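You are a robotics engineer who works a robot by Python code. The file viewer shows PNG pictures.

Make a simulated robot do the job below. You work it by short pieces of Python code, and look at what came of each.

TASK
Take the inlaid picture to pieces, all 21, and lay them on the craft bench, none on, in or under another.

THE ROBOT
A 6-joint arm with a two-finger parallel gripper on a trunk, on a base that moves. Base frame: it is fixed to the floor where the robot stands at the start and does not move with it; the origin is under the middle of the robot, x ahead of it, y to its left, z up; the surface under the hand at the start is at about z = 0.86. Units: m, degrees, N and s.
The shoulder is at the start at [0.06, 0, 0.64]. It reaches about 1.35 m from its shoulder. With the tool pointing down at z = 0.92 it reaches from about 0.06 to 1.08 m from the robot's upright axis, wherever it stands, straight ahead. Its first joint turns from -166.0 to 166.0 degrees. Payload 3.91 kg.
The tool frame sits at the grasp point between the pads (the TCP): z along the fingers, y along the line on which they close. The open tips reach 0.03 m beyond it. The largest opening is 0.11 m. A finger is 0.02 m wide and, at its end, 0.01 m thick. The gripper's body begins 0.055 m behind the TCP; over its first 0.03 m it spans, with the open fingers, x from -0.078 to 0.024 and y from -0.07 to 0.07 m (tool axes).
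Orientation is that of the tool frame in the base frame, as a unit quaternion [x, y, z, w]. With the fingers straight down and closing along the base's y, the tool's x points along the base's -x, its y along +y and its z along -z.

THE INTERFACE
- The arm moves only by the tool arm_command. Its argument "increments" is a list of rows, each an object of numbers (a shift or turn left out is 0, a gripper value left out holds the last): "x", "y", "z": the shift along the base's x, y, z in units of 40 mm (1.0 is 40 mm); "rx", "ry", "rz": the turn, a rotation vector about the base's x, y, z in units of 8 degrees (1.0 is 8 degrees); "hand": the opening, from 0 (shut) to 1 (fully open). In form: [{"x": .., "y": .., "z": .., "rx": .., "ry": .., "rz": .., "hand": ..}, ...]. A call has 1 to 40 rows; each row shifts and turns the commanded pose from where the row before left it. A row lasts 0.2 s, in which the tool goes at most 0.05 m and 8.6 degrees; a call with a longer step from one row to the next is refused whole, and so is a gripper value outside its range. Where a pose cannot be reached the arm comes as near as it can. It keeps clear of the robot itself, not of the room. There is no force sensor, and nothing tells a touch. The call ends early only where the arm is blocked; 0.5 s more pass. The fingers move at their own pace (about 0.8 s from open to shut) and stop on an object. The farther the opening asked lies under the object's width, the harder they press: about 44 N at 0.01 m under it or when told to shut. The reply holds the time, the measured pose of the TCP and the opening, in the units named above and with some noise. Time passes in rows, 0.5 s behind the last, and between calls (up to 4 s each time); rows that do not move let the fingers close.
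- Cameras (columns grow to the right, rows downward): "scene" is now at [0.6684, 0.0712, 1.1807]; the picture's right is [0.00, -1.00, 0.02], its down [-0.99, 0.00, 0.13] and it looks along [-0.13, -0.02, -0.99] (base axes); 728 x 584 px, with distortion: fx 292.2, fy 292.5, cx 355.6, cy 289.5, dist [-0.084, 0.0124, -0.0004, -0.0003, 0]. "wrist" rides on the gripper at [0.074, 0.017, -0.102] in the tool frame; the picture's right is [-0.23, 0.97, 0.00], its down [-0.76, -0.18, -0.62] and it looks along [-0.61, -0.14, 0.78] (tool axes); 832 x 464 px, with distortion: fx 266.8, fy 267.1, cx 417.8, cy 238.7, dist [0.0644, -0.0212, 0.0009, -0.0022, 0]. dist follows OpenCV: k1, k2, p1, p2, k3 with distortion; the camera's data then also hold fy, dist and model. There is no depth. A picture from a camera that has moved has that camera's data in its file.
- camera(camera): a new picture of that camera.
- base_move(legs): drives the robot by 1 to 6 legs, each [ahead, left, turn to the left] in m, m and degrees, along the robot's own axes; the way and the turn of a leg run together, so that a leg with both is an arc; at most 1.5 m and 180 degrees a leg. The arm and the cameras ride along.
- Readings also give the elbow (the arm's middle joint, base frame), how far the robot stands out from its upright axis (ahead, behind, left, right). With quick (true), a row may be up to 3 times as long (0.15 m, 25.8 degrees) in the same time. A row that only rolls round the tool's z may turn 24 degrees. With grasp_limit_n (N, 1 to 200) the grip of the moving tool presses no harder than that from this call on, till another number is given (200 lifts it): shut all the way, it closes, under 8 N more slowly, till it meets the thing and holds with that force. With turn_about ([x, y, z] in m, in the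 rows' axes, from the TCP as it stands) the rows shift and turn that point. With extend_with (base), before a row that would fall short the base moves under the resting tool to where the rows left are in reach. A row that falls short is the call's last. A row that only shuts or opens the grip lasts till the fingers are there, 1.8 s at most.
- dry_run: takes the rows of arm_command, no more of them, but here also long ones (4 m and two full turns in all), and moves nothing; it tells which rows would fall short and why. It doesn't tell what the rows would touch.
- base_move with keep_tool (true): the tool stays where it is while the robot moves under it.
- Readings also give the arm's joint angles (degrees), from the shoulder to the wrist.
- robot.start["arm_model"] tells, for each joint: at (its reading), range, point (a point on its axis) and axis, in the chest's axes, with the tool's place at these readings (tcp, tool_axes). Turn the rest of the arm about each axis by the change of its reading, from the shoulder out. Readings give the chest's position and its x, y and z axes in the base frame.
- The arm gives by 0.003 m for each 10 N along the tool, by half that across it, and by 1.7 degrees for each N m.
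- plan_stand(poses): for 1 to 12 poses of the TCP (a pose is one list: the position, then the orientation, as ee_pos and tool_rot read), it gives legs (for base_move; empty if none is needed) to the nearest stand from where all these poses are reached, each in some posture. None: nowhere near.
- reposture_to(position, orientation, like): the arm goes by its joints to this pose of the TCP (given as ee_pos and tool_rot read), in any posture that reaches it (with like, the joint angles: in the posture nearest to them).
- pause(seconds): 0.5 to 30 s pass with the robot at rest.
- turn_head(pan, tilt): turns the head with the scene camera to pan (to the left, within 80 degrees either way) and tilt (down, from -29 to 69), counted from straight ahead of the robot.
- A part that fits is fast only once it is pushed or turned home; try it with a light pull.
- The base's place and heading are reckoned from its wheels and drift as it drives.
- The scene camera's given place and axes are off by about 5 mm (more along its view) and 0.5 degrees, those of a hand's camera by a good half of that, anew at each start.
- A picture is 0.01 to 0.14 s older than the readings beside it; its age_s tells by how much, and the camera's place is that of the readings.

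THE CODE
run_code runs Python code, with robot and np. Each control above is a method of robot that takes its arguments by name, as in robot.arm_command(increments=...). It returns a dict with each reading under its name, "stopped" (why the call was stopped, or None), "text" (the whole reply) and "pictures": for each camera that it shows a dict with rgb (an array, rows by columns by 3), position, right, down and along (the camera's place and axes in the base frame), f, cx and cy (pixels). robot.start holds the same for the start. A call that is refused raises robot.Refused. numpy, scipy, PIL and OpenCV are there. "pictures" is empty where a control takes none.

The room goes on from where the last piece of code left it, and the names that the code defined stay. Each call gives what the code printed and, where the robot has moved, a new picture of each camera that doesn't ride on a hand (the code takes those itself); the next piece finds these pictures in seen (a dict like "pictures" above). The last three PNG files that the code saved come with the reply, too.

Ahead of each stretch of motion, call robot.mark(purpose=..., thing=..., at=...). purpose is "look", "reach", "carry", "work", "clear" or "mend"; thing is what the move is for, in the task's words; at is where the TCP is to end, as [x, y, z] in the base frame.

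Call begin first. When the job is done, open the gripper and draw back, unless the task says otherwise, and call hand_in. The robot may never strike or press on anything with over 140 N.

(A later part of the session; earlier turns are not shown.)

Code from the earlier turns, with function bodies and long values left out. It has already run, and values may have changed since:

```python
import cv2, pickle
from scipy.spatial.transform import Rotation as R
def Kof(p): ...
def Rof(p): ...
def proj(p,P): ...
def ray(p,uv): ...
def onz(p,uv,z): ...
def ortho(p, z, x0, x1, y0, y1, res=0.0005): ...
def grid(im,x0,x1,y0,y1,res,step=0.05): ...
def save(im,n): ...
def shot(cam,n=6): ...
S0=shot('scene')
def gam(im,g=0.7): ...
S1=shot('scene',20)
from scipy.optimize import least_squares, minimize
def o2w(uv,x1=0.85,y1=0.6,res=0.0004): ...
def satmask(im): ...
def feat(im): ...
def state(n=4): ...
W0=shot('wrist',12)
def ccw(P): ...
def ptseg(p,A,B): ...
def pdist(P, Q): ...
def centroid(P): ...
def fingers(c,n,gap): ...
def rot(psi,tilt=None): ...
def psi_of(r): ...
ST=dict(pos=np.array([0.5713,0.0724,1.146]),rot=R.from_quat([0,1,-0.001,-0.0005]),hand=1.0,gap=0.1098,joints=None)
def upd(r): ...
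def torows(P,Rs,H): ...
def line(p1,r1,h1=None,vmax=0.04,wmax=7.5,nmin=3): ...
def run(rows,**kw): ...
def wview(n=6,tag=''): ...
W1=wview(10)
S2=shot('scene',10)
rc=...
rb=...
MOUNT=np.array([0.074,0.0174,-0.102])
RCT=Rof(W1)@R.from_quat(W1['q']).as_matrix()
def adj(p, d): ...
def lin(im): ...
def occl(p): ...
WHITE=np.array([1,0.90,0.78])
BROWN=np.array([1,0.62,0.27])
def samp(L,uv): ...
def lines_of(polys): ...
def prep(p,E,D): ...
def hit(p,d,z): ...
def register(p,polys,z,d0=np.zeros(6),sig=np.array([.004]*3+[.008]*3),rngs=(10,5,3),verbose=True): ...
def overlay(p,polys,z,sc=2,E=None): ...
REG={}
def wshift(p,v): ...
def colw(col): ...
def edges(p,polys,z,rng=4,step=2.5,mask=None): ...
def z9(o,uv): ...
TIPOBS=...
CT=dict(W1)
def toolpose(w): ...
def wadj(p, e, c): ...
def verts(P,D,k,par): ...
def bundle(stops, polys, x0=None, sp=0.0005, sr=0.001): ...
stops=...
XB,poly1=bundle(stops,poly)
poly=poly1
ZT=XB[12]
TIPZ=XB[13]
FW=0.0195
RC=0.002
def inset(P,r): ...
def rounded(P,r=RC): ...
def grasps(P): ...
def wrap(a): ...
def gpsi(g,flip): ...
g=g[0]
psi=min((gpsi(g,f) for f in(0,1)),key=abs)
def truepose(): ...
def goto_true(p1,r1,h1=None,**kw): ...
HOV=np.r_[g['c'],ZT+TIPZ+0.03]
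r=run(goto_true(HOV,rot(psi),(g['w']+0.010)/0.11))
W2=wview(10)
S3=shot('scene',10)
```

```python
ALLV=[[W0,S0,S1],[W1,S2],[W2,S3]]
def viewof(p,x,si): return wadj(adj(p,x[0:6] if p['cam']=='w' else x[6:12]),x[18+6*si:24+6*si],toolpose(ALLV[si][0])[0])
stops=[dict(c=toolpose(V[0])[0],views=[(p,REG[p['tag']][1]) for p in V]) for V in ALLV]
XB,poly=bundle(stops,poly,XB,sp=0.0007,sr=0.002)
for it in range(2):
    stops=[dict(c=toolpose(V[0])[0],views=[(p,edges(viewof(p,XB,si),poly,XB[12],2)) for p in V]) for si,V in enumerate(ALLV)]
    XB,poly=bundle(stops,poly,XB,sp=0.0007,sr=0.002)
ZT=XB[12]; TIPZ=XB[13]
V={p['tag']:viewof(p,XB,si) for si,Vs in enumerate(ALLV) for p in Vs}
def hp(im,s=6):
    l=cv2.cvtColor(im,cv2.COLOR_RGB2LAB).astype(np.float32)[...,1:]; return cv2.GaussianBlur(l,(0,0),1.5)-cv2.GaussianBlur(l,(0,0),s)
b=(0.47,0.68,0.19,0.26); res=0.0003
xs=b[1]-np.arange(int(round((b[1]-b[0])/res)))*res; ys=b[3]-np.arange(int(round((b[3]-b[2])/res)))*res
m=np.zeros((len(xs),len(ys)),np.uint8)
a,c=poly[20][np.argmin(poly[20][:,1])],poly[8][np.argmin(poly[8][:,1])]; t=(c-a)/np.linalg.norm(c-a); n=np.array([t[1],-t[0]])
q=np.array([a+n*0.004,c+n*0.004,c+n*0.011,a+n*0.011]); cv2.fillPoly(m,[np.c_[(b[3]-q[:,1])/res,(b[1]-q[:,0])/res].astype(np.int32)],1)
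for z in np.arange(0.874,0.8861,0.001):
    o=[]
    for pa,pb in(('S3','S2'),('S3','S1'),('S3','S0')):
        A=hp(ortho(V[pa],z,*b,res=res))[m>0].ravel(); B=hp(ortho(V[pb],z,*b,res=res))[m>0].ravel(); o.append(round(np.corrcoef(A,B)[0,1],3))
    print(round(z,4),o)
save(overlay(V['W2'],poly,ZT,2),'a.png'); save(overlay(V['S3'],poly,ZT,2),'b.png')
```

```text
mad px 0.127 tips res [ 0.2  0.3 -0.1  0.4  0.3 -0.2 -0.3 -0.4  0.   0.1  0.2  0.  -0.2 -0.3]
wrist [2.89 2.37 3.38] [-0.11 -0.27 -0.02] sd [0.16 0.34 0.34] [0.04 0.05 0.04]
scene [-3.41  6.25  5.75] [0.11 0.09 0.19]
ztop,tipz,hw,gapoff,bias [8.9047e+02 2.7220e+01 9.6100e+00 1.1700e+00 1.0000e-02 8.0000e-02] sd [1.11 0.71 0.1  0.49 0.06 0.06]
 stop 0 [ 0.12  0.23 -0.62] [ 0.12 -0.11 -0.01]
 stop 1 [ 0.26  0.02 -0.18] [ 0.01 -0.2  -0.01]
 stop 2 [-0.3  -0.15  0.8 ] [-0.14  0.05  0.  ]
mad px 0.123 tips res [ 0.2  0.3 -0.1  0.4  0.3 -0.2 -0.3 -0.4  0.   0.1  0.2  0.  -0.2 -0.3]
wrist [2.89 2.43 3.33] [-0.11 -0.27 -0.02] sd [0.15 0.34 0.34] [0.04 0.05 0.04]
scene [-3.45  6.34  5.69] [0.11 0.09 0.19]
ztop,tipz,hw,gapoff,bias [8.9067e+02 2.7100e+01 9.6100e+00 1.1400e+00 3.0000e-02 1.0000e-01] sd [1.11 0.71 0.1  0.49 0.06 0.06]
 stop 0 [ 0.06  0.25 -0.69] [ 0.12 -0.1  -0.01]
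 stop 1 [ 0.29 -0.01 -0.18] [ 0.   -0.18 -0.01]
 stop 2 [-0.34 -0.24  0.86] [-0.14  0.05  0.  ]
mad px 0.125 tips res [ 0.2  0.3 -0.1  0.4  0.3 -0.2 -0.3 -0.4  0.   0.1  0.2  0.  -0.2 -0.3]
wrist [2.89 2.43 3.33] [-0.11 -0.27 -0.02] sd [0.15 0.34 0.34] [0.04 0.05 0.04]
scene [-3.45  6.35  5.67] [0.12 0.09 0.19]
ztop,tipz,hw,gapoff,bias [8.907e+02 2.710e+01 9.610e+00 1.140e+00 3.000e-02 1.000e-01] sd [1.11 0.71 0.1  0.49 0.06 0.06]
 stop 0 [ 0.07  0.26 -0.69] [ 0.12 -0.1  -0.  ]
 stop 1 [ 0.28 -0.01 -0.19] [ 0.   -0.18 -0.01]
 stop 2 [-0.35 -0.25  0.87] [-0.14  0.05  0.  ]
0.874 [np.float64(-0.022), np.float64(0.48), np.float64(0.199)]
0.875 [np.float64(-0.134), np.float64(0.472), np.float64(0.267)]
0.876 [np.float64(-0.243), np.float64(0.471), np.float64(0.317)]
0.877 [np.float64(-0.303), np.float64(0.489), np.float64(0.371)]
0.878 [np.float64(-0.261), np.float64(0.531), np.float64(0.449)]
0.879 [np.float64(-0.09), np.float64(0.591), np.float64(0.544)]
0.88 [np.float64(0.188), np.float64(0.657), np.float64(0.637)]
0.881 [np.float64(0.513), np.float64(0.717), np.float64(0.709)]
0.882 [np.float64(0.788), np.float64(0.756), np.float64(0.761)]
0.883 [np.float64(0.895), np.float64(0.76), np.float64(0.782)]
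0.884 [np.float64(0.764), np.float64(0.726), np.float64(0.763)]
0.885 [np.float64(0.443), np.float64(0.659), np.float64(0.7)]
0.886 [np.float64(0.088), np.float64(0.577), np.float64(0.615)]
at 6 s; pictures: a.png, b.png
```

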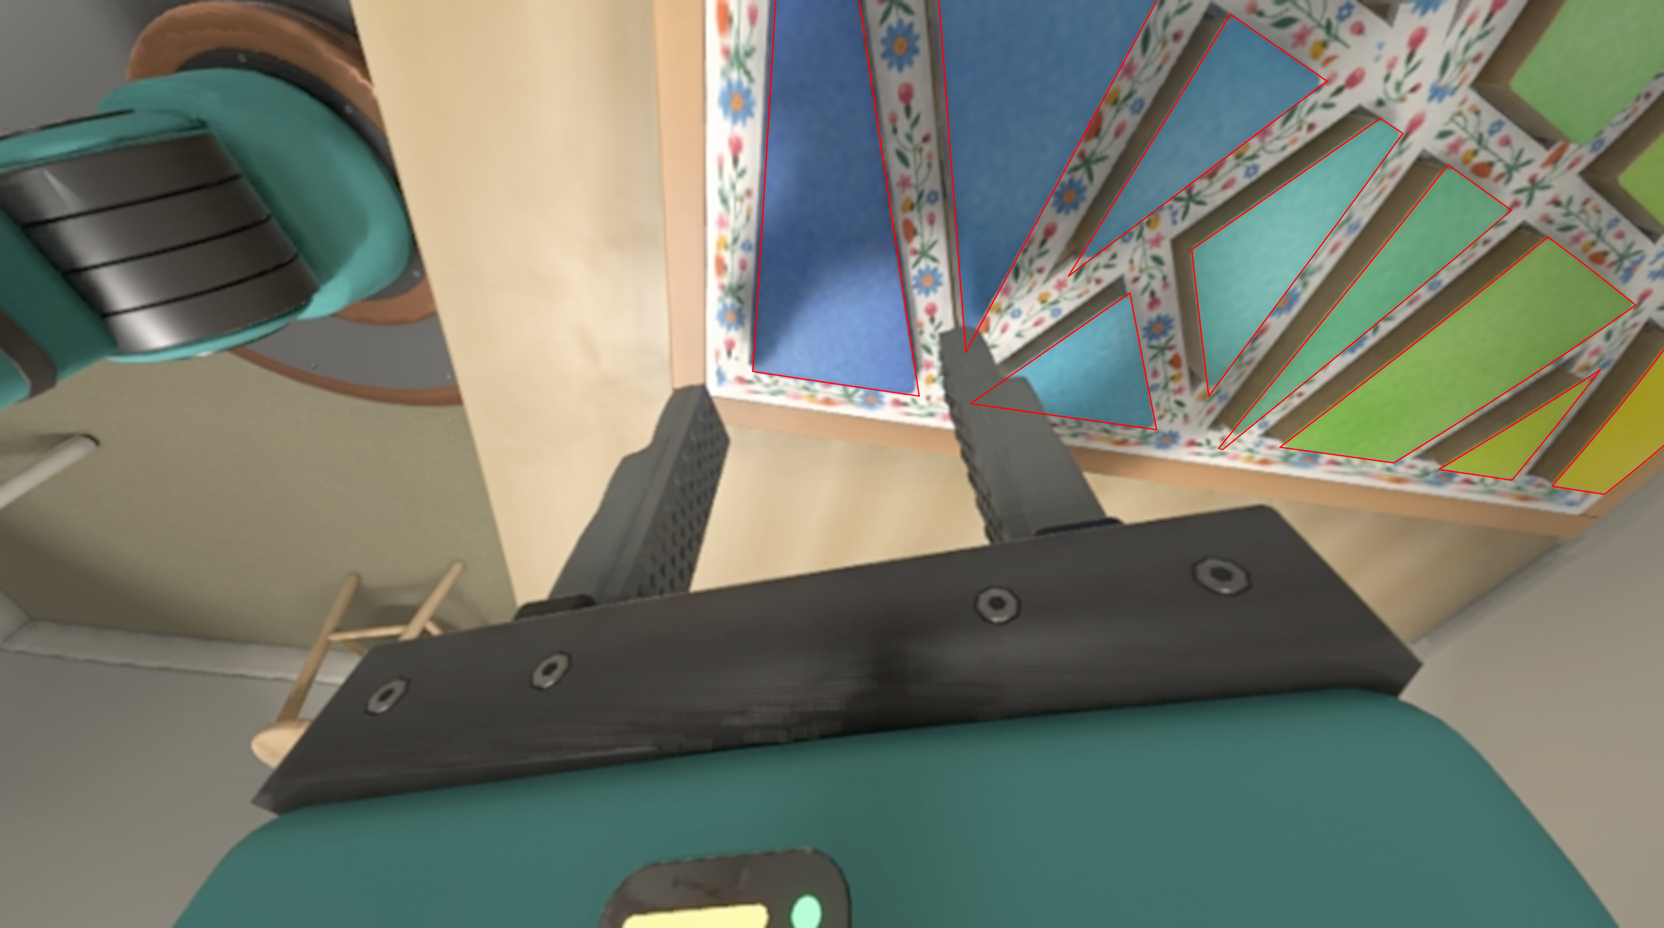

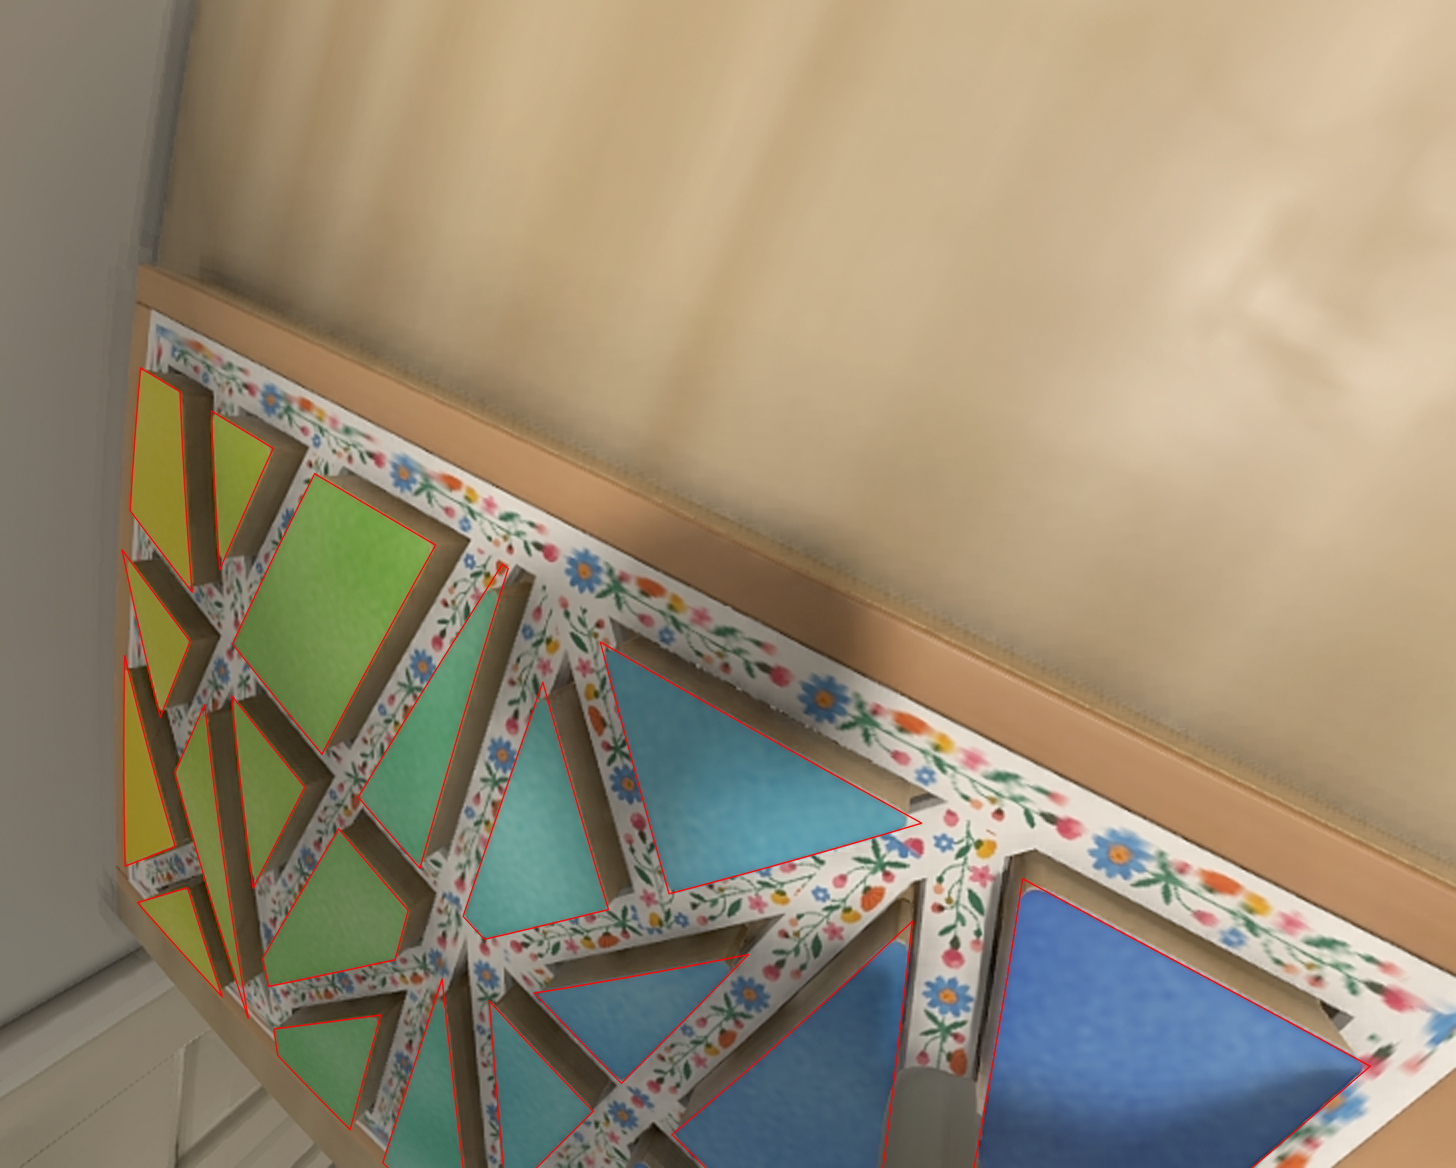

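```python
ZL=ZT-0.0078
def edgepts(p,A,B,z,rng=8,n=60,mask=None):
    L=cv2.GaussianBlur(p['rgb'].astype(np.float32),(0,0),0.6); X=np.c_[np.linspace(A,B,n),np.full(n,z)]; U=proj(p,X); T=proj(p,X+np.r_[(np.array(B)-A)*1e-3,0])-U
    m=occl(p); S=np.arange(-rng,rng+.01,0.25); out=[]
    for u,t in zip(U,T):
        if u.min()<rng+2 or u[0]>m.shape[1]-rng-2 or u[1]>m.shape[0]-rng-2 or m[int(u[1]),int(u[0])]: continue
        t=t/np.linalg.norm(t); N=np.array([t[1],-t[0]]); pr=np.mean([samp(L,u+t*o+S[:,None]*N) for o in(-2,0,2)],0)
        gr=np.linalg.norm(pr[4:]-pr[:-4],axis=1); j=gr.argmax()
        if gr[j]>8 and 0<j<len(gr)-1: out.append(u+N*S[j+2])
    return np.array(out)
def fitline(names,A,B,z0=0.865,rng=8):
    A=np.array(A);B=np.array(B); obs=[(V[k],edgepts(V[k],A,B,z0,rng)) for k in names]; obs=[o for o in obs if len(o[1])]
    def f(x):
        o=[]
        for p,u in obs:
            h=onz(p,u,x[2]); o.append((h[:,0]-x[0]-x[1]*h[:,1])*1e3)
        return np.concatenate(o)
    sl=(B[0]-A[0])/(B[1]-A[1]); s=least_squares(f,[A[0]-sl*A[1],sl,z0],loss='cauchy',f_scale=0.7,x_scale=0.01)
    print(s.x,[(p['tag'],len(u),round(float(np.median((onz(p,u,s.x[2])@[1,-s.x[1],0]-s.x[0])*1e3)),2)) for p,u in obs]); return s.x
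FR=fitline(['S0','S1','S2','W1','W2'],(0.30,0.50),(0.445,-0.25),rng=12)
BK=fitline(['S0','S1','S2','S3','W1','W0'],(0.778,0.57),(0.92,-0.2),rng=5)
tp,Rt=toolpose(W2); e=XB[30:36]; Rt=R.from_rotvec(e[3:]).as_matrix()@Rt; tp=tp+e[:3]
im=cv2.resize(gam(S3['rgb'][500:584,420:520]),None,fx=9,fy=9,interpolation=cv2.INTER_CUBIC)
g2=(W2['gap']+XB[15])/2
for z,c in((TIPZ,(255,0,0)),(TIPZ-0.002,(0,255,0))):
    u=proj(V['S3'],tp+np.array([[-XB[14],g2,-0.0],[-XB[14],g2,z],[-XB[14],g2+0.01,z],[-XB[14],g2+0.01,0.0]])@Rt.T)
    cv2.polylines(im,[np.round((u-[420,500]+0.5)*9-0.5).astype(np.int32)],False,c,1)
save(im,'a.png')
b=(0.3,0.95,-0.3,0.62)
save(grid(gam(ortho(V['S1'],ZL,*b,res=0.0007)),*b,0.0007),'b.png')
```

```text
[ 0.39015326 -0.19169899  0.8589132 ] [('S0', 51, 0.09), ('S1', 44, -0.27), ('S2', 35, 0.13), ('W1', 26, 0.12), ('W2', 15, -1.57)]
[ 0.8829365  -0.1858728   0.86541256] [('S0', 41, -0.14), ('S1', 29, 0.26), ('S2', 2, -1.62), ('S3', 11, -6.33), ('W1', 3, 2.95), ('W0', 23, 3.92)]
at 6 s; pictures: a.png, b.png
```

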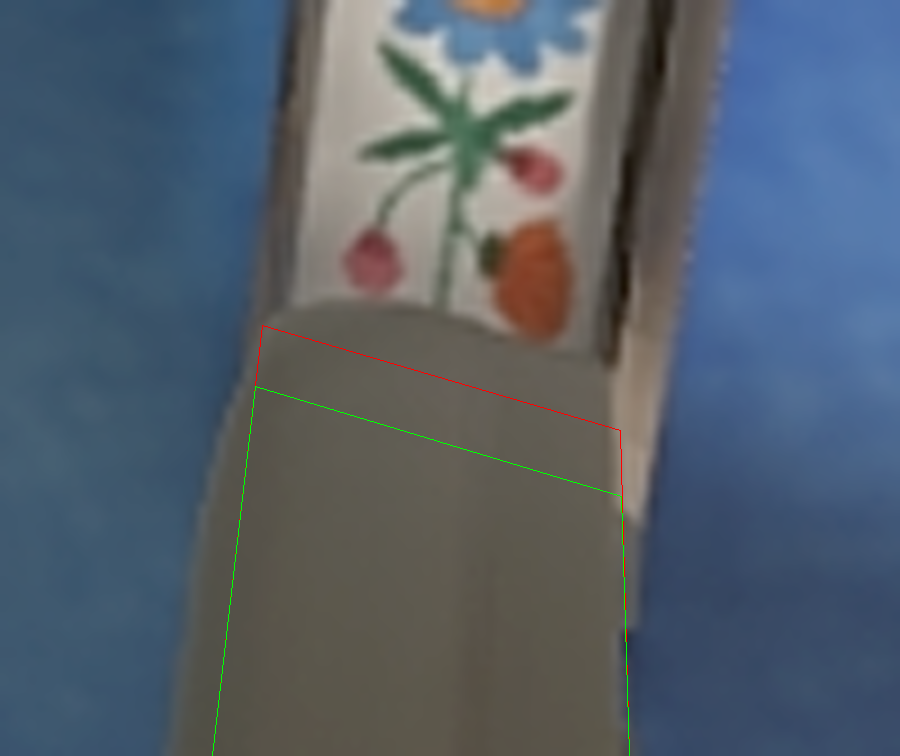

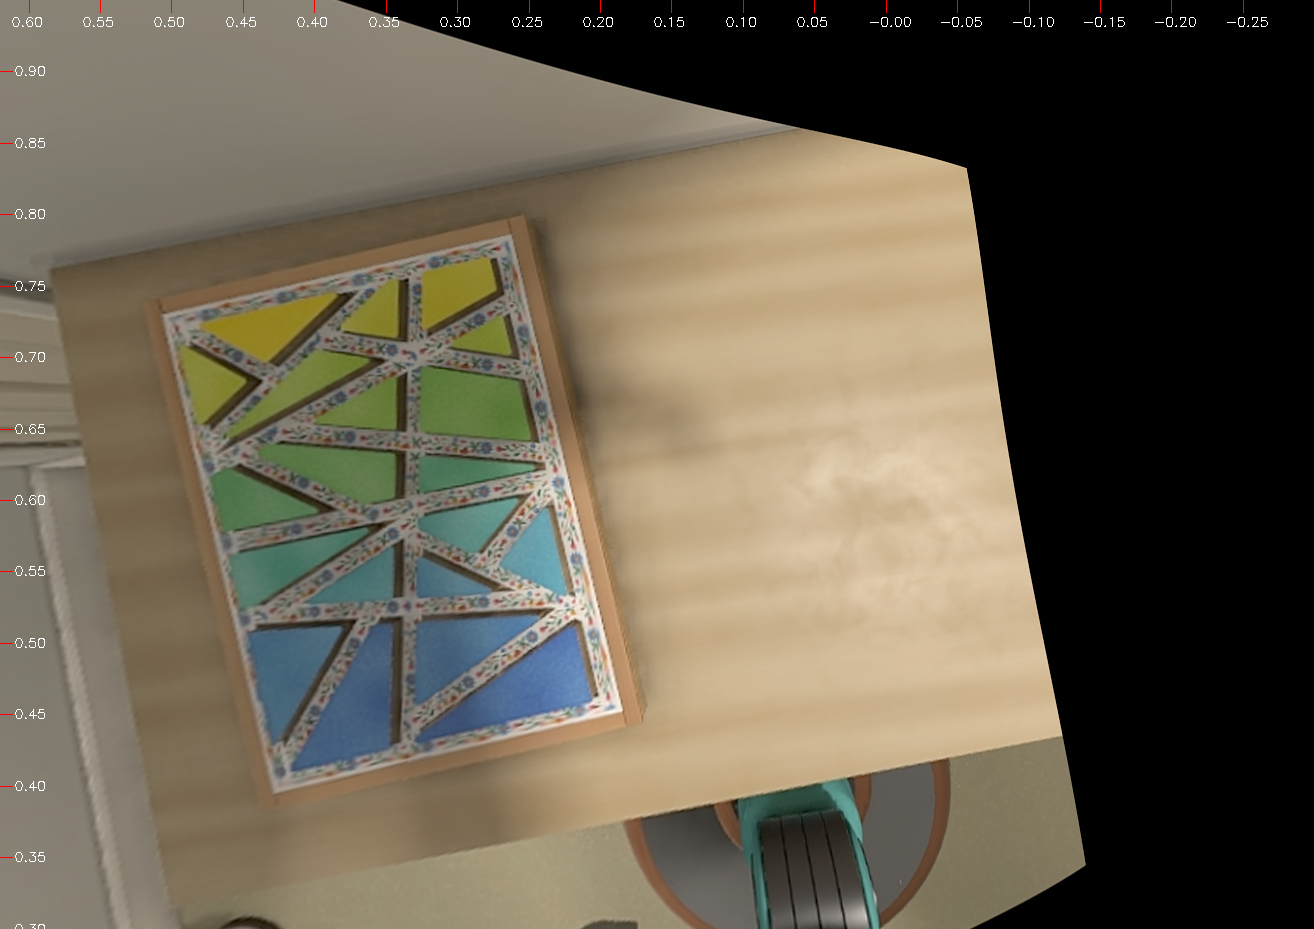

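```python
def intool(p,w):
    tp,Rt=toolpose(w); q=dict(p); q['position']=Rt.T@(p['position']-tp); q['right'],q['down'],q['along']=Rof(p)@Rt; return q
for s_,w_ in((S1,W0),(S2,W1),(S3,W2)): q=intool(s_,w_); print(np.round(q['position'],4),np.round(q['along'],4),np.round(q['right'],4))
CS=intool(S3,W2)
A=cv2.resize(gam(W2['rgb'][175:255,310:390],0.6),None,fx=9,fy=9,interpolation=cv2.INTER_CUBIC)
B=cv2.resize(gam(W2['rgb'][150:230,445:525],0.6),None,fx=9,fy=9,interpolation=cv2.INTER_CUBIC)
cw=adj(CT,XB[:6]); g2=(W2['gap']+XB[15])/2
for im,o,s in((A,(310,175),-1),(B,(445,150),1)):
    u=proj(cw,[[XB[14],s*g2,0],[XB[14],s*g2,TIPZ],[-XB[14],s*g2,TIPZ],[-XB[14],s*g2,0]]); cv2.polylines(im,[np.round((u-o+0.5)*9-0.5).astype(np.int32)],False,(255,0,0),1)
save(np.hstack([A,B]),'a.png')
# triangulate the +y pad corner
cs=adj(CS,XB[6:12]); d=ray(cs,[z9((420,500),(606,357))])[0]
for x in(-0.0096,-0.011,-0.012): print(cs['position']+d*(x-cs['position'][0])/d[0])
print(cs['position'],cw['position'])
```

```text
[-0.0942  0.0356 -0.0415] [0.1736 0.3701 0.9126] [-0.0011 -0.9266  0.376 ]
[-0.0945  0.0358 -0.0409] [0.1726 0.3686 0.9134] [-4.000e-04 -9.273e-01  3.743e-01]
[-0.0937  0.0368 -0.0408] [0.1725 0.3684 0.9135] [-0.0011 -0.9273  0.3742]
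[-0.0096      0.03151287  0.02931968]
[-0.011       0.03169736  0.02809507]
[-0.012       0.03182914  0.02722034]
[-0.08643122  0.04163749 -0.03788663] [ 0.06947095  0.01931707 -0.10091257]
at 6 s; pictures: a.png
```

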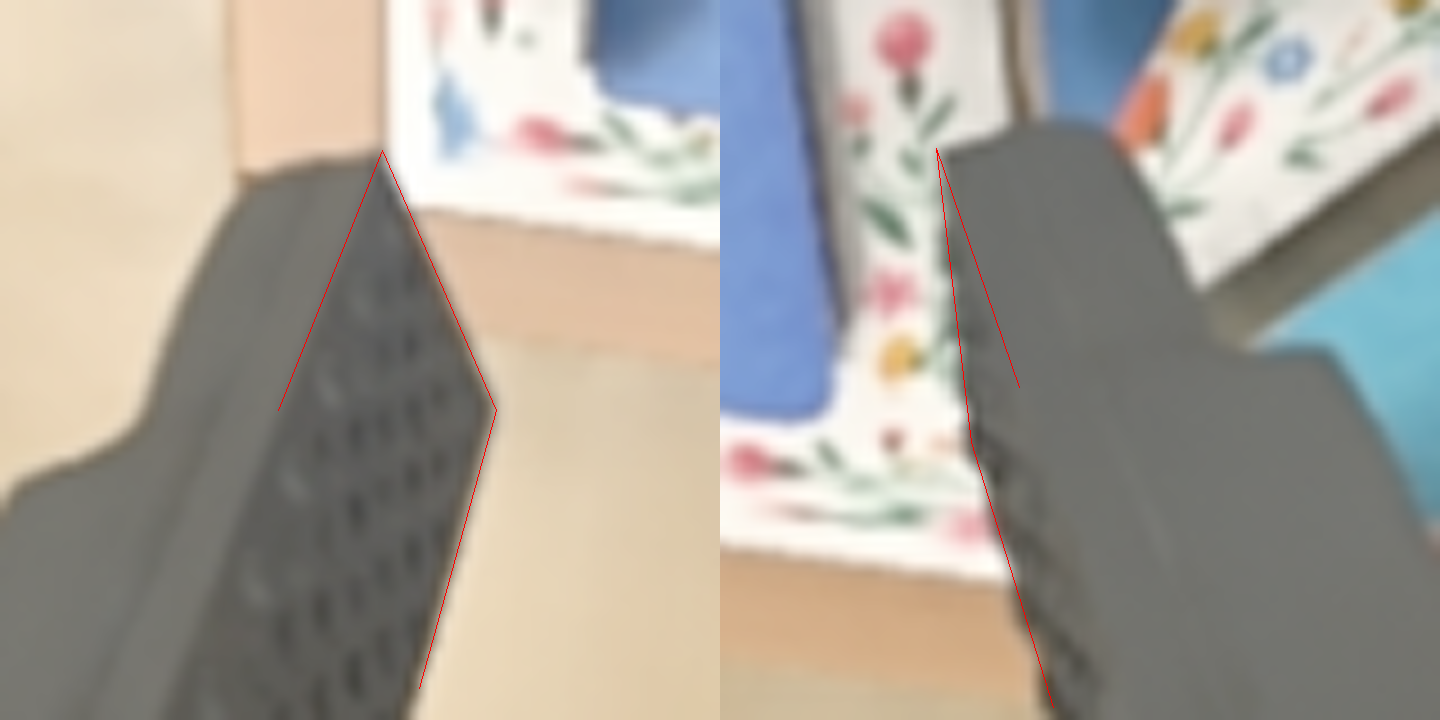

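```python
def setpose(p,pos,M):
    q=dict(p); q['position']=np.asarray(pos); q['right'],q['down'],q['along']=M; return q
qs=[intool(s_,w_) for s_,w_ in((S1,W0),(S2,W1),(S3,W2))]
CS=setpose(S3,np.mean([q['position'] for q in qs],0),Rof(setpose(S3,0,np.mean([Rof(q) for q in qs],0))))
def meanpose(w,s):
    Rw=Rof(w).T@RCT; Rs=Rof(s).T@Rof(CS); Rt=R.from_matrix([Rw,Rs,R.from_quat(w['q']).as_matrix()]).mean().as_matrix()
    ps=[w['position']-Rt@MOUNT,s['position']-Rt@CS['position'],w['ee']]
    return np.mean(ps,0),Rt,np.array(ps)
def onhand(p,tp,Rt):
    c=CT if p['cam']=='w' else CS
    return setpose(p,tp+Rt@c['position'],Rof(c)@Rt.T)
STOPS=[]
for w_,s_ in((W0,S1),(W1,S2),(W2,S3)):
    tp,Rt,ps=meanpose(w_,s_); print(np.round((ps-tp)*1e3,1).tolist())
    STOPS.append(dict(c=tp,Rt=Rt,raw=[onhand(w_,tp,Rt),onhand(s_,tp,Rt)]))
TIPOBS+= [(0.0612,-1,1,z9((310,175),(380,153))),(0.0612,-1,-1,z9((310,175),(494,410))),(0.0612,1,1,z9((445,150),(217,153)))]
TIPS=[(0.0612,1,-1,z9((420,500),(606,357)))]
def bundle(stops,polys,x0=None,sp=0.0005,sr=0.0015):
    D=lines_of(polys); keys=list(D); ki={k:i for i,k in enumerate(keys)}; nl=len(keys); ns=len(stops)
    Os=[]
    for si,s in enumerate(stops):
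        for p,E in s['views']:
            if len(E)==0: continue
            O=prep(p,E,D); O['idx']=np.array([ki[k] for k in O['keys']]); Os.append((si,p,O))
    NG=18; nt=2*(len(TIPOBS)+len(TIPS))
    sig=np.r_[[.003]*3,[.005]*3,[.006]*3,[.009]*3,0.02,0.003,0.001,0.002,0.0005,0.0005,np.tile([sp]*3+[sr]*3,ns),np.tile([0.02,0.05],nl)]
    mu=np.zeros(len(sig)); mu[12]=0.885; mu[13]=0.03; mu[14]=0.01
    def f(x):
        out=[]; lp=x[NG+6*ns:].reshape(-1,2)
        for si,p,O in Os:
            q=wadj(adj(p,x[0:6] if p['cam']=='w' else x[6:12]),x[NG+6*si:NG+6*si+6],stops[si]['c'])
            h=hit(q,O['d'],x[12])-O['m']; l=lp[O['idx']]
            out.append((((h*O['n']).sum(1)-l[:,0]-l[:,1]*(h*O['t']).sum(1))*O['sc']-x[16 if p['cam']=='w' else 17]*500)/0.6)
        for c,T in((adj(CT,x[:6]),TIPOBS),(adj(CS,x[6:12]),TIPS)):
            pts=np.array([[sx*x[14],sy*(g+x[15])/2,x[13]] for g,sy,sx,_ in T])
            out.append(((proj(c,pts)-np.array([o[3] for o in T]))/0.5).ravel())
        return np.concatenate(out)
    x=mu.copy()
    if x0 is not None: x[:NG]=x0[:NG]
    for it in range(6):
        r0=f(x); J=np.empty((len(r0),len(x)))
        for j in range(NG+6*ns): dx=np.zeros(len(x)); dx[j]=sig[j]*1e-3; J[:,j]=(f(x+dx)-r0)/1e-3
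        for a in(0,1):
            dx=np.zeros(len(x)); dx[NG+6*ns+a::2]=sig[NG+6*ns+a::2]*1e-3; d=(f(x+dx)-r0)/1e-3
            idx=np.concatenate([O['idx'] for _,_,O in Os]); J[:,NG+6*ns+a::2]=0; J[np.arange(len(idx)),NG+6*ns+a+2*idx]=d[:len(idx)]
        w=np.ones(len(r0)) if it<2 else 1/(1+(r0/0.8)**2); w[-nt:]=1
        H=J.T@(J*w[:,None])+np.eye(len(x)); x=x-np.linalg.solve(H,J.T@(w*r0)+(x-mu)/sig)*sig
    sd=np.sqrt(np.diag(np.linalg.inv(H)))*sig; r0=f(x)
    print('mad px %.3f'%(np.median(abs(r0))*0.6),'tips res',np.round(r0[-nt:]*0.5,1))
    print('wrist',np.round(x[:3]*1e3,2),np.round(np.degrees(x[3:6]),2),'sd',np.round(sd[:3]*1e3,2),np.round(np.degrees(sd[3:6]),2))
    print('scene',np.round(x[6:9]*1e3,2),np.round(np.degrees(x[9:12]),2))
    print('ztop,tipz,hw,gapoff,bias',np.round(x[12:18]*1e3,2).tolist(),'sd',np.round(sd[12:18]*1e3,2))
    for si in range(ns): e=x[NG+6*si:NG+6*si+6]; print(' stop',si,np.round(e[:3]*1e3,2),np.round(np.degrees(e[3:]),2))
    lp=x[NG+6*ns:].reshape(-1,2); par={k:lp[i] for i,k in enumerate(keys)}
    return x,{k:verts(P,D,k,par) for k,P in polys.items()}
for s in STOPS: s['views']=[(p,edges(V[p['tag']],poly,ZT,2)) for p in s['raw']]
XB,poly=bundle(STOPS,poly,XB); ZT=XB[12]; TIPZ=XB[13]; ZL=ZT-0.0078
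def calview(p,x,si): return wadj(adj(p,x[0:6] if p['cam']=='w' else x[6:12]),x[18+6*si:24+6*si],STOPS[si]['c'])
V={p['tag']:calview(p,XB,si) for si,s in enumerate(STOPS) for p in s['raw']}
print('tip above tops at hover',STOPS[2]['c'][2]+XB[32]-TIPZ-ZT)
FR=fitline(['S1','S2','W1','W2'],(0.30,0.50),(0.445,-0.25),rng=12)
BK=fitline(['S1','S2','S3','W1','W0'],(0.778,0.57),(0.92,-0.2),rng=5)
im=cv2.resize(gam(S3['rgb'][380:584,440:728]),None,fx=5,fy=5,interpolation=cv2.INTER_CUBIC)
for k in(20,19,15):
    Q=rounded(poly[k]); u=proj(V['S3'],np.c_[Q,np.full(len(Q),ZT)])
    Q=np.concatenate([np.linspace(Q[i],Q[(i+1)%len(Q)],12) for i in range(len(Q))]); u=proj(V['S3'],np.c_[Q,np.full(len(Q),ZT)])
    for a in u[(u>0).all(1)]: cv2.circle(im,tuple(np.round((a-[440,380]+0.5)*5-0.5).astype(int).tolist()),1,(255,0,0),-1)
save(im,'a.png')
```

```text
[[-0.4, 0.8, -0.3], [-0.3, 0.2, 0.2], [0.8, -1.0, 0.1]]
[[-0.1, 0.1, 0.1], [0.2, -0.2, -0.1], [-0.1, 0.1, 0.1]]
[[-0.4, -0.5, -0.1], [-0.2, 0.3, -0.5], [0.6, 0.2, 0.7]]
mad px 0.112 tips res [ 0.4  0.2  0.1  0.3  0.2  0.1 -0.5 -0.2 -0.2  0.2 -0.1 -0.   0.2 -0.2
  0.  -0.3  0.  -0.   0.3 -0.5  0.1  0.1]
wrist [2.69 1.57 2.77] [-0.22 -0.19 -0.06] sd [0.24 1.25 1.57] [0.06 0.09 0.08]
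scene [-4.33  7.76  6.03] [0.35 0.18 0.06]
ztop,tipz,hw,gapoff,bias [890.27, 28.42, 9.69, 2.09, 0.03, 0.09] sd [2.07 2.   0.1  0.23 0.06 0.07]
 stop 0 [0.03 0.83 0.28] [ 0.03 -0.03 -0.01]
 stop 1 [ 0.72 -0.01 -0.47] [-0.   -0.13 -0.01]
 stop 2 [-0.75 -0.83  0.18] [ 0.07  0.11 -0.03]
tip above tops at hover 0.026321994881219557
[ 0.3912119  -0.18932005  0.86020897] [('S1', 43, -0.08), ('S2', 35, 0.16), ('W1', 26, 0.01), ('W2', 15, -1.6)]
[ 0.88580039 -0.19083462  0.86462014] [('S1', 29, -0.08), ('S2', 3, -0.66), ('S3', 12, -5.66), ('W1', 3, 3.76), ('W0', 23, 4.1)]
at 6 s; pictures: a.png
```

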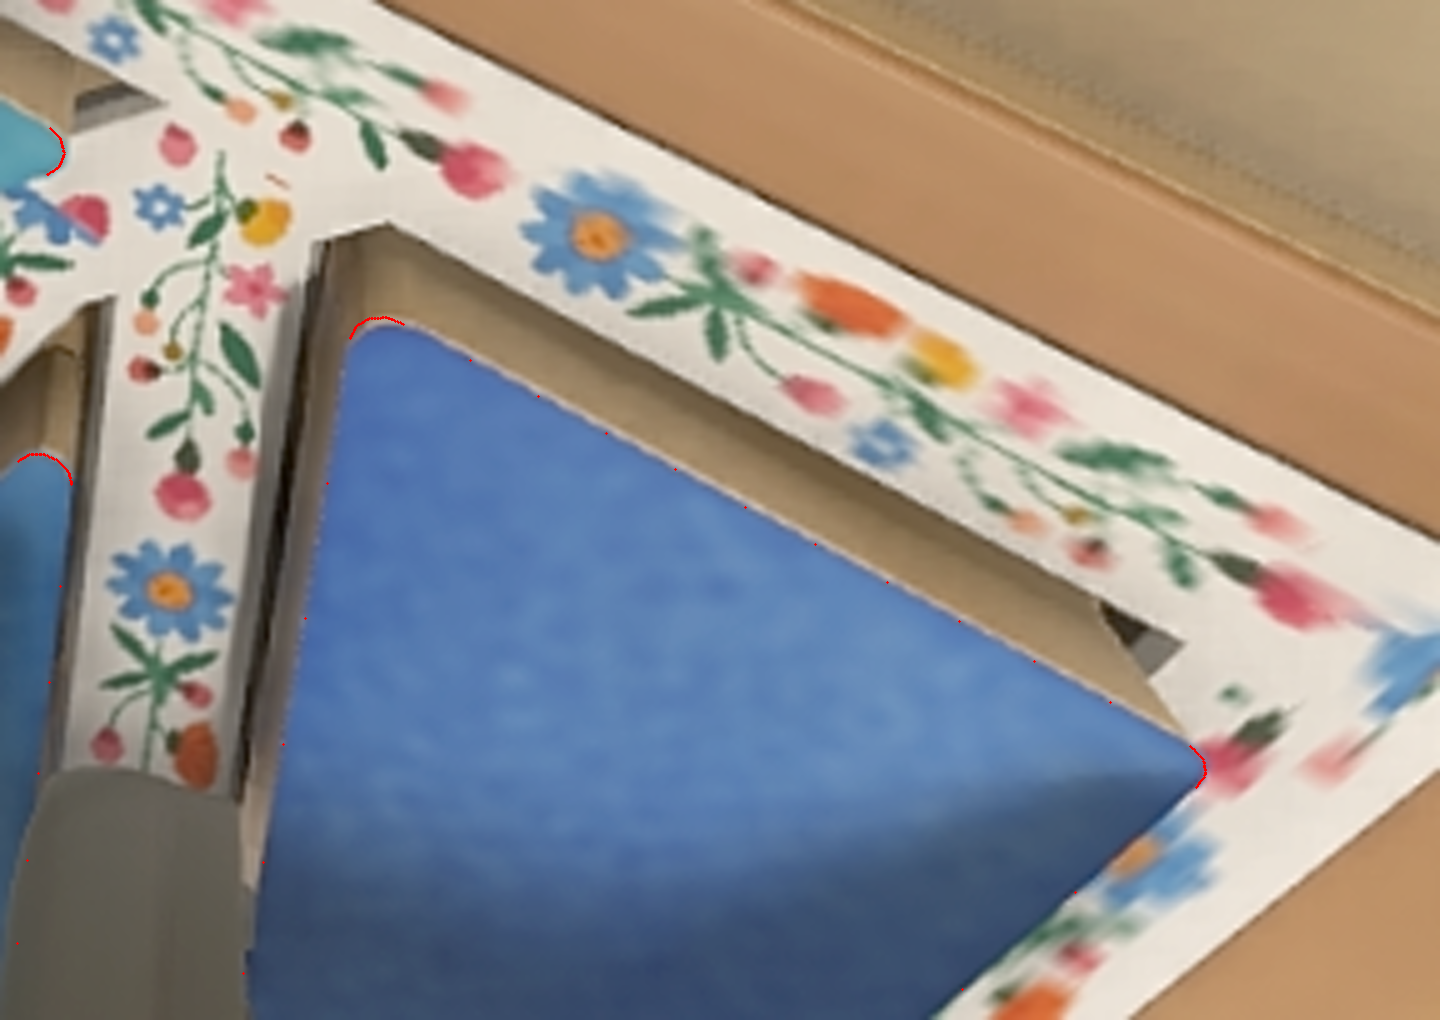

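```python
FT=0.0115; FW=0.020; ZB=0.8605
WN=np.array([1,0.1908]); WN/=np.linalg.norm(WN); WD=0.8858*WN[0]; FD=0.3912*WN[0]; WT=np.array([-WN[1],WN[0]])
FOOT=np.array([[-0.125,0.075],[-0.125,-0.075],[0.024,0.075],[0.024,-0.075]]+[[0.074+0.03*np.cos(a),0.017+0.03*np.sin(a)] for a in np.radians(range(0,360,30))])
def wallgap(c,psi):
    M=rot(psi).as_matrix()[:2,:2]; return WD-((c+FOOT@M.T)@WN).max()
RP={k:rounded(P) for k,P in poly.items()}
CAND=[]
for k,P in poly.items():
    for g in grasps(P):
        F=fingers(g['c'],g['n'],g['w']+0.005)
        d={m:min(pdist(f,Q) for f in F) for m,Q in RP.items() if m!=k and np.linalg.norm(centroid(Q)-g['c'])<0.16}
        near={m:x for m,x in d.items() if x<0.0075}
        lever=abs((centroid(P)-g['c'])@np.array([-g['n'][1],g['n'][0]]))
        ps=[(round(gpsi(g,f)),round(wallgap(g['c'],gpsi(g,f))*1e3)) for f in(0,1)]
        print(k,g['kind'],g['edge'],'w %.0f ang %.0f foot %.0f lever %.0f'%(g['w']*1e3,g['ang'],g['foot']*1e3,lever*1e3),ps,{m:round(float(x)*1e3,1) for m,x in near.items()})
        for f in(0,1):
            psi=gpsi(g,f)
            if -112<psi<125 and wallgap(g['c'],psi)>0.008:
                q=max(0,75-g['ang'])/15+max(0,0.010-g['foot'])/0.003+max(0,g['w']-0.06)/0.02+max(0,0.02-wallgap(g['c'],psi))/0.008
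                CAND.append(dict(k=k,g=g,psi=psi,near=near,q=q))
def stepcost(c,done,prev):
    d=min([x for m,x in c['near'].items() if m not in done]+[0.0075])
    return c['q']+(max(0,0.0075-d)/0.0025)**2+(max(0,abs(c['psi']-prev['psi'])-30)/60)**2+abs(c['psi']-prev['psi'])/150+np.linalg.norm(c['g']['c']-prev['g']['c'])/0.15+max(0,c['g']['c'][0]-0.70)*(20-len(done))*3,d
first=[c for c in CAND if c['k']==20 and abs(c['psi']+54)<5][0]
beam=[(0,[first],frozenset([20]))]
for n in range(19):
    nb={}
    for cost,seq,done in beam:
        for ci,c in enumerate(CAND):
            if c['k'] in done: continue
            s,d=stepcost(c,done,seq[-1]); key=(done|{c['k']},ci)
            if key not in nb or nb[key][0]>cost+s: nb[key]=(cost+s,seq+[c],key[0])
    hq={k:min(c['q'] for c in CAND if c['k']==k) for k in poly}
    beam=sorted(nb.values(),key=lambda t:t[0]-sum(hq[k] for k in t[2]))[:1500]
cost,SEQ,_=min(beam,key=lambda t:t[0]); print(cost); done=set()
for c in SEQ:
    d=min([x for m,x in c['near'].items() if m not in done]+[0.0075]); done.add(c['k']); c['d']=d; g=c['g']
    print(c['k'],g['kind'],g['edge'],'psi %.0f d %.1f w %.0f ang %.0f foot %.0f wall %.0f'%(c['psi'],d*1e3,g['w']*1e3,g['ang'],g['foot']*1e3,wallgap(g['c'],c['psi'])*1e3))
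```

```text
1 v 1 w 36 ang 108 foot 36 lever 7 [(103, 13), (-77, 9)] {4: 5.9, 5: -0.7}
2 v 0 w 43 ang 46 foot 5 lever 9 [(-98, 6), (82, -27)] {5: 2.3}
2 v 1 w 39 ang 52 foot 5 lever 10 [(-1, -41), (179, -2)] {1: -0.2, 3: 2.3, 5: 6.1}
2 v 2 w 32 ang 83 foot 22 lever 2 [(133, 17), (-47, -37)] {1: 2.5, 3: 6.9}
3 v 0 w 35 ang 104 foot 18 lever 12 [(-61, -28), (119, 4)] {2: 7.1, 6: 2.3}
3 v 3 w 51 ang 106 foot 9 lever 1 [(179, -17), (-1, -56)] {2: 2.3}
4 v 0 w 49 ang 48 foot 14 lever 4 [(-46, -26), (134, 30)] {5: 1.9}
4 v 1 w 43 ang 59 foot 12 lever 8 [(62, -13), (-118, 34)] {1: 1.9}
4 v 2 w 39 ang 72 foot 21 lever 4 [(-167, 13), (13, -11)] {1: -0.2, 5: 1.3}
5 v 0 w 25 ang 128 foot 28 lever 21 [(-61, 7), (119, 38)] {1: 0.2, 7: 2.1}
6 v 0 w 26 ang 74 foot 9 lever 7 [(-99, 39), (81, 5)] {3: -0.5, 8: 2.3}
6 v 1 w 38 ang 38 foot 10 lever 1 [(13, -10), (-167, 13)] {3: 4.5, 8: 3.1}
6 v 2 w 27 ang 68 foot 7 lever 8 [(119, 41), (-61, 9)] {3: 2.2, 8: -0.5}
7 v 0 w 37 ang 60 foot 2 lever 17 [(-95, 71), (85, 45)] {9: 2.0}
7 v 1 w 56 ang 33 foot 3 lever 9 [(-1, 20), (179, 60)] {5: 1.4, 8: 2.0, 9: 7.1}
7 v 2 w 32 ang 86 foot 16 lever 10 [(119, 74), (-61, 43)] {5: 2.1, 8: 4.8, 9: -0.8}
8 p 100 w 43 ang 180 foot 20 lever 0 [(-97, 83), (83, 53)] {6: 1.6, 10: 0.5}
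8 v 1 w 73 ang 94 foot 16 lever 8 [(13, 42), (-167, 66)] {7: 0.1, 9: 6.8}
8 v 2 w 45 ang 94 foot 5 lever 31 [(81, 40), (-99, 74)] {6: 3.1, 9: 7.2, 10: 1.4}
9 v 2 w 36 ang 143 foot 17 lever 18 [(85, 92), (-95, 118)] {7: 2.0, 12: 2.2}
10 v 0 w 25 ang 87 foot 5 lever 26 [(-79, 126), (101, 127)] {8: 0.1, 9: 7.5, 14: 2.3}
10 v 3 w 86 ang 102 foot 5 lever 3 [(179, 107), (-1, 67)] {9: 2.2}
11 v 0 w 43 ang 127 foot 10 lever 13 [(-79, 118), (101, 119)] {5: 4.6, 12: 2.2}
11 v 1 w 41 ang 92 foot 15 lever 10 [(65, 65), (-115, 112)] {9: 2.0, 12: 0.3}
12 v 1 w 38 ang 87 foot 6 lever 28 [(-57, 133), (123, 171)] {11: -0.3, 17: 2.5}
12 v 2 w 38 ang 153 foot 7 lever 27 [(101, 175), (-79, 174)] {11: 2.2, 17: 2.2}
13 v 2 w 30 ang 94 foot 17 lever 11 [(123, 189), (-57, 152)] {12: 2.3, 16: 5.5, 18: -0.3}
14 v 2 w 32 ang 104 foot 31 lever 0 [(101, 171), (-79, 170)] {10: 1.3, 15: 5.0, 16: -0.6}
15 v 0 w 49 ang 53 foot 12 lever 8 [(-115, 174), (65, 127)] {16: 2.8}
15 v 1 w 41 ang 75 foot 28 lever 0 [(13, 144), (-167, 167)] {14: 1.0, 16: 0.6}
15 v 2 w 50 ang 52 foot 12 lever 8 [(141, 209), (-39, 145)] {14: 2.4, 20: 4.4}
16 v 1 w 26 ang 86 foot 10 lever 12 [(65, 140), (-115, 187)] {13: 5.7, 14: 2.3, 19: -0.5}
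16 v 2 w 51 ang 28 foot 3 lever 6 [(179, 186), (-1, 146)] {13: 2.0, 15: 2.7, 19: 7.2}
17 v 1 w 55 ang 80 foot 33 lever 7 [(-30, 160), (150, 229)] {12: 3.3, 18: 2.3}
17 v 2 w 77 ang 115 foot 14 lever 11 [(93, 235), (-87, 248)] {12: 3.0, 18: 1.3}
17 v 3 w 64 ang 57 foot 10 lever 18 [(-167, 192), (13, 168)] {13: 5.5, 18: -0.2}
18 v 3 w 52 ang 104 foot 44 lever 13 [(150, 290), (-30, 221)] {17: 2.3, 20: 5.9}
19 v 0 w 47 ang 94 foot 31 lever 13 [(-55, 202), (125, 244)] {16: 0.2, 18: 4.9, 20: 2.4}
20 v 3 w 50 ang 90 foot 19 lever 32 [(125, 276), (-55, 233)] {19: 2.3}
Traceback (most recent call last):
  File "code18", line 34, in <module>
    hq={k:min(c['q'] for c in CAND if c['k']==k) for k in poly}
          ~~~^^^^^^^^^^^^^^^^^^^^^^^^^^^^^^^^^^^
ValueError: min() iterable argument is empty
at 6 s; pictures: none, as the robot has not moved
```

```python
cw=adj(CT,XB[:6])
for uv in[(187,323),(635,253),(127,402),(710,332),(140,408),(88,463),(700,347),(735,370),(810,463)]:
    d=ray(cw,[uv])[0]; print(uv,np.round(cw['position']+d*(0.024-cw['position'][0])/d[0],4))
A=cv2.resize(gam(S1['rgb'][130:230,0:200]),None,fx=4,fy=4,interpolation=cv2.INTER_CUBIC)
B=cv2.resize(gam(S2['rgb'][40:140,0:200]),None,fx=4,fy=4,interpolation=cv2.INTER_CUBIC)
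C=cv2.resize(gam(W1['rgb'][180:280,632:832]),None,fx=4,fy=4,interpolation=cv2.INTER_CUBIC)
D_=cv2.resize(gam(S3['rgb'][440:540,0:200]),None,fx=4,fy=4,interpolation=cv2.INTER_CUBIC)
save(np.vstack([np.hstack([A,B]),np.hstack([C,D_])]),'a.png')
```

```text
(187, 323) [ 0.024  -0.0525 -0.0586]
(635, 253) [ 0.024   0.0541 -0.0588]
(127, 402) [ 0.024 -0.052 -0.077]
(710, 332) [ 0.024   0.0541 -0.0766]
(140, 408) [ 0.024  -0.0475 -0.0785]
(88, 463) [ 0.024  -0.0506 -0.0871]
(700, 347) [ 0.024   0.0513 -0.0787]
(735, 370) [ 0.024   0.053  -0.0823]
(810, 463) [ 0.024   0.053  -0.0931]
at 6 s; pictures: a.png
```

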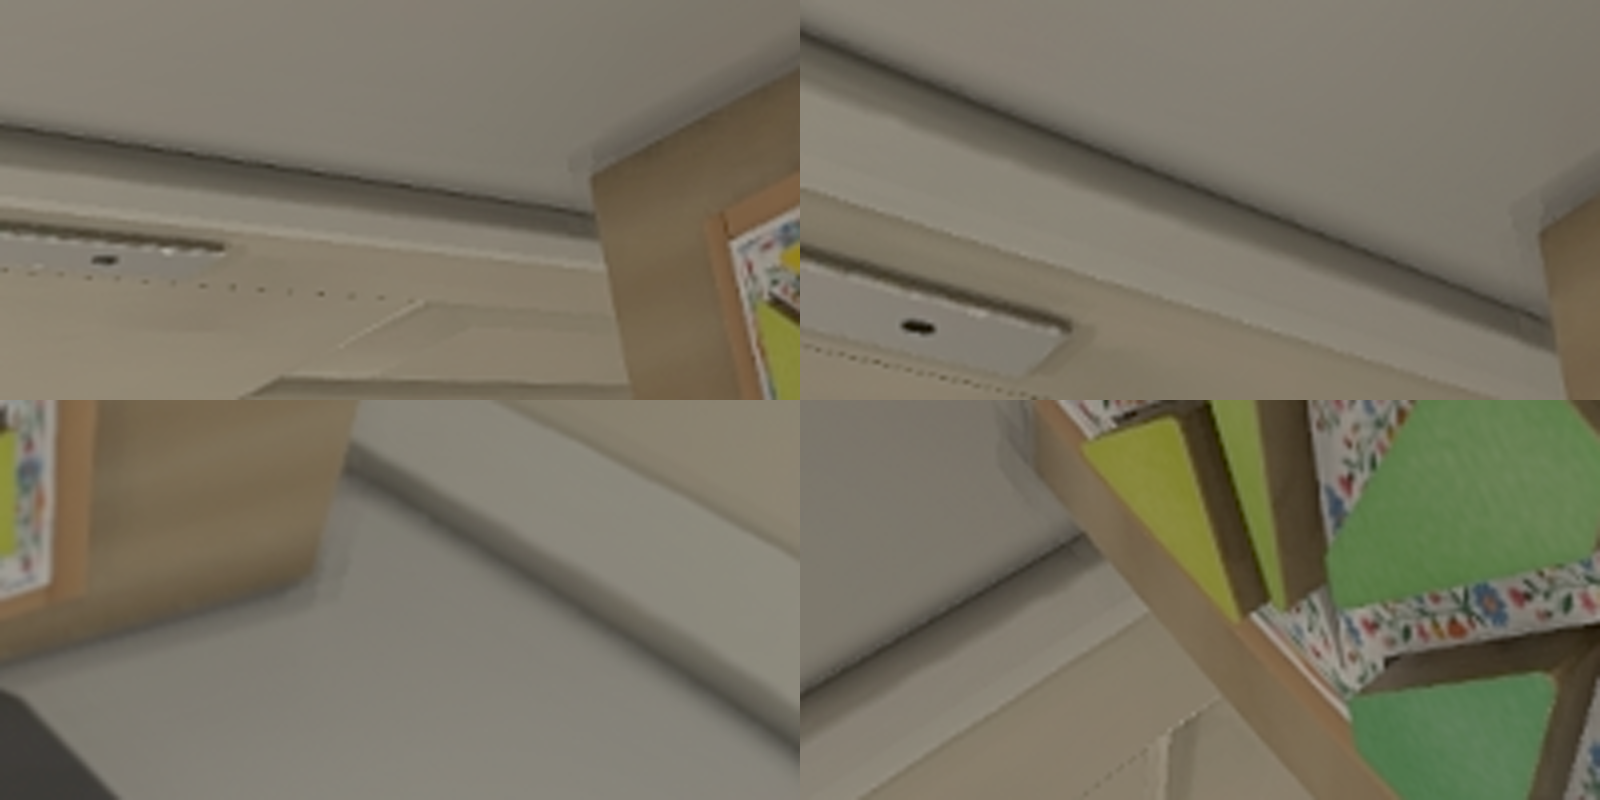

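```python
def z4(o,uv): return np.array(o)+(np.array(uv,float)+0.5)/4-0.5
ob={'S1':z4((0,130),[(10,125),(300,168),(590,215)]),'S2':z4((0,40),[(10,36),(400,188),(735,318)]),'W1':z4((632,180),[(352,70),(600,228),(790,345)]),'S3':z4((0,440),[(10,290),(150,208),(275,140)])}
A_=[];b_=[]
for k,u in ob.items():
    for d in ray(V[k],u):
        n=np.array([d[1],-d[0]]); n/=np.linalg.norm(n); A_.append(n); b_.append(n@V[k]['position'][:2])
w=np.linalg.lstsq(np.array(A_),b_,rcond=None)[0]; print(w,np.round((np.array(A_)@w-b_)*1e3,1),'wall behind bench edge',w@WN-WD)
FOOT=np.array([[-0.125,0.06],[-0.125,-0.06],[0.024,0.06],[0.024,-0.06],[-0.078,0.07],[-0.078,-0.07],[0.01,0.07],[0.01,-0.07]]+[[0.074+0.03*np.cos(a),0.017+0.03*np.sin(a)] for a in np.radians(range(0,360,30))])
def mkcand():
    CAND=[]; RP={k:rounded(P) for k,P in poly.items()}
    for k,P in poly.items():
        for g in grasps(P):
            F=fingers(g['c'],g['n'],g['w']+0.005)
            d={m:min(pdist(f,Q) for f in F) for m,Q in RP.items() if m!=k and np.linalg.norm(centroid(Q)-g['c'])<0.16}
            near={m:x for m,x in d.items() if x<0.0065}
            for f in(0,1):
                psi=gpsi(g,f)
                if -120<psi<136 and wallgap(g['c'],psi)>0.008:
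                    q=max(0,75-g['ang'])/15+max(0,0.010-g['foot'])/0.004+max(0,g['w']-0.06)/0.02+max(0,0.025-wallgap(g['c'],psi))/0.01
                    CAND.append(dict(k=k,g=g,psi=psi,near=near,q=q))
    return CAND
CAND=mkcand()
def stepcost(c,done,prev):
    d=min([x for m,x in c['near'].items() if m not in done]+[0.0065])
    return c['q']+(max(0,0.0045-d)/0.002)**2+(max(0,abs(c['psi']-prev['psi'])-40)/70)**2+abs(c['psi']-prev['psi'])/150+np.linalg.norm(c['g']['c']-prev['g']['c'])/0.2+max(0,c['g']['c'][0]-0.70)*(20-len(done))*3,d
first=[c for c in CAND if c['k']==20 and abs(c['psi']+54)<5][0]
beam=[(0,[first],frozenset([20]))]
hq={k:min(c['q'] for c in CAND if c['k']==k) for k in poly}
for n in range(19):
    nb={}
    for cost,seq,done in beam:
        for ci,c in enumerate(CAND):
            if c['k'] in done: continue
            s,d=stepcost(c,done,seq[-1]); key=(done|{c['k']},ci)
            if key not in nb or nb[key][0]>cost+s: nb[key]=(cost+s,seq+[c],key[0])
    beam=sorted(nb.values(),key=lambda t:t[0]-sum(hq[k] for k in t[2]))[:2500]
cost,SEQ,_=min(beam,key=lambda t:t[0]); print(cost); done=set()
for c in SEQ:
    d=min([x for m,x in c['near'].items() if m not in done]+[0.0065]); done.add(c['k']); c['d']=d; g=c['g']
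    print(c['k'],g['kind'],g['edge'],'psi %.0f d %.1f w %.0f ang %.0f foot %.0f wall %.0f'%(c['psi'],d*1e3,g['w']*1e3,g['ang'],g['foot']*1e3,wallgap(g['c'],c['psi'])*1e3))
```

```text
[0.76306095 0.66793984] [-0.5 -0.9  0.2  0.8  0.4  0.8  0.5 -1.7  0.1  0.1 -0.4  0.4] wall behind bench edge 0.004620524668710435
37.75295692441008
20 v 3 psi -55 d 2.3 w 50 ang 90 foot 19 wall 247
18 v 3 psi -30 d 2.3 w 52 ang 104 foot 44 wall 231
17 v 1 psi -30 d 3.3 w 55 ang 80 foot 33 wall 170
12 v 2 psi -79 d 2.2 w 38 ang 153 foot 7 wall 180
11 v 0 psi -79 d 4.6 w 43 ang 127 foot 10 wall 123
5 v 0 psi -61 d 0.2 w 25 ang 128 foot 28 wall 21
1 v 1 psi -77 d 5.9 w 36 ang 108 foot 36 wall 16
4 v 1 psi -118 d 6.5 w 43 ang 59 foot 12 wall 34
9 v 2 psi -95 d 2.0 w 36 ang 143 foot 17 wall 127
7 v 2 psi -61 d 4.8 w 32 ang 86 foot 16 wall 57
13 v 2 psi -57 d 5.5 w 30 ang 94 foot 17 wall 165
19 v 0 psi -55 d 0.2 w 47 ang 94 foot 31 wall 215
10 v 3 psi -1 d 6.5 w 86 ang 102 foot 5 wall 70
8 v 1 psi 13 d 6.5 w 73 ang 94 foot 16 wall 43
16 v 1 psi 65 d 2.3 w 26 ang 86 foot 10 wall 152
14 v 2 psi 101 d 5.0 w 32 ang 104 foot 31 wall 176
2 v 2 psi 133 d 6.5 w 32 ang 83 foot 22 wall 29
3 v 0 psi 119 d 2.3 w 35 ang 104 foot 18 wall 13
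6 v 0 psi 81 d 6.5 w 26 ang 74 foot 9 wall 19
15 v 1 psi 13 d 6.5 w 41 ang 75 foot 28 wall 144
at 6 s; pictures: none, as the robot has not moved
```

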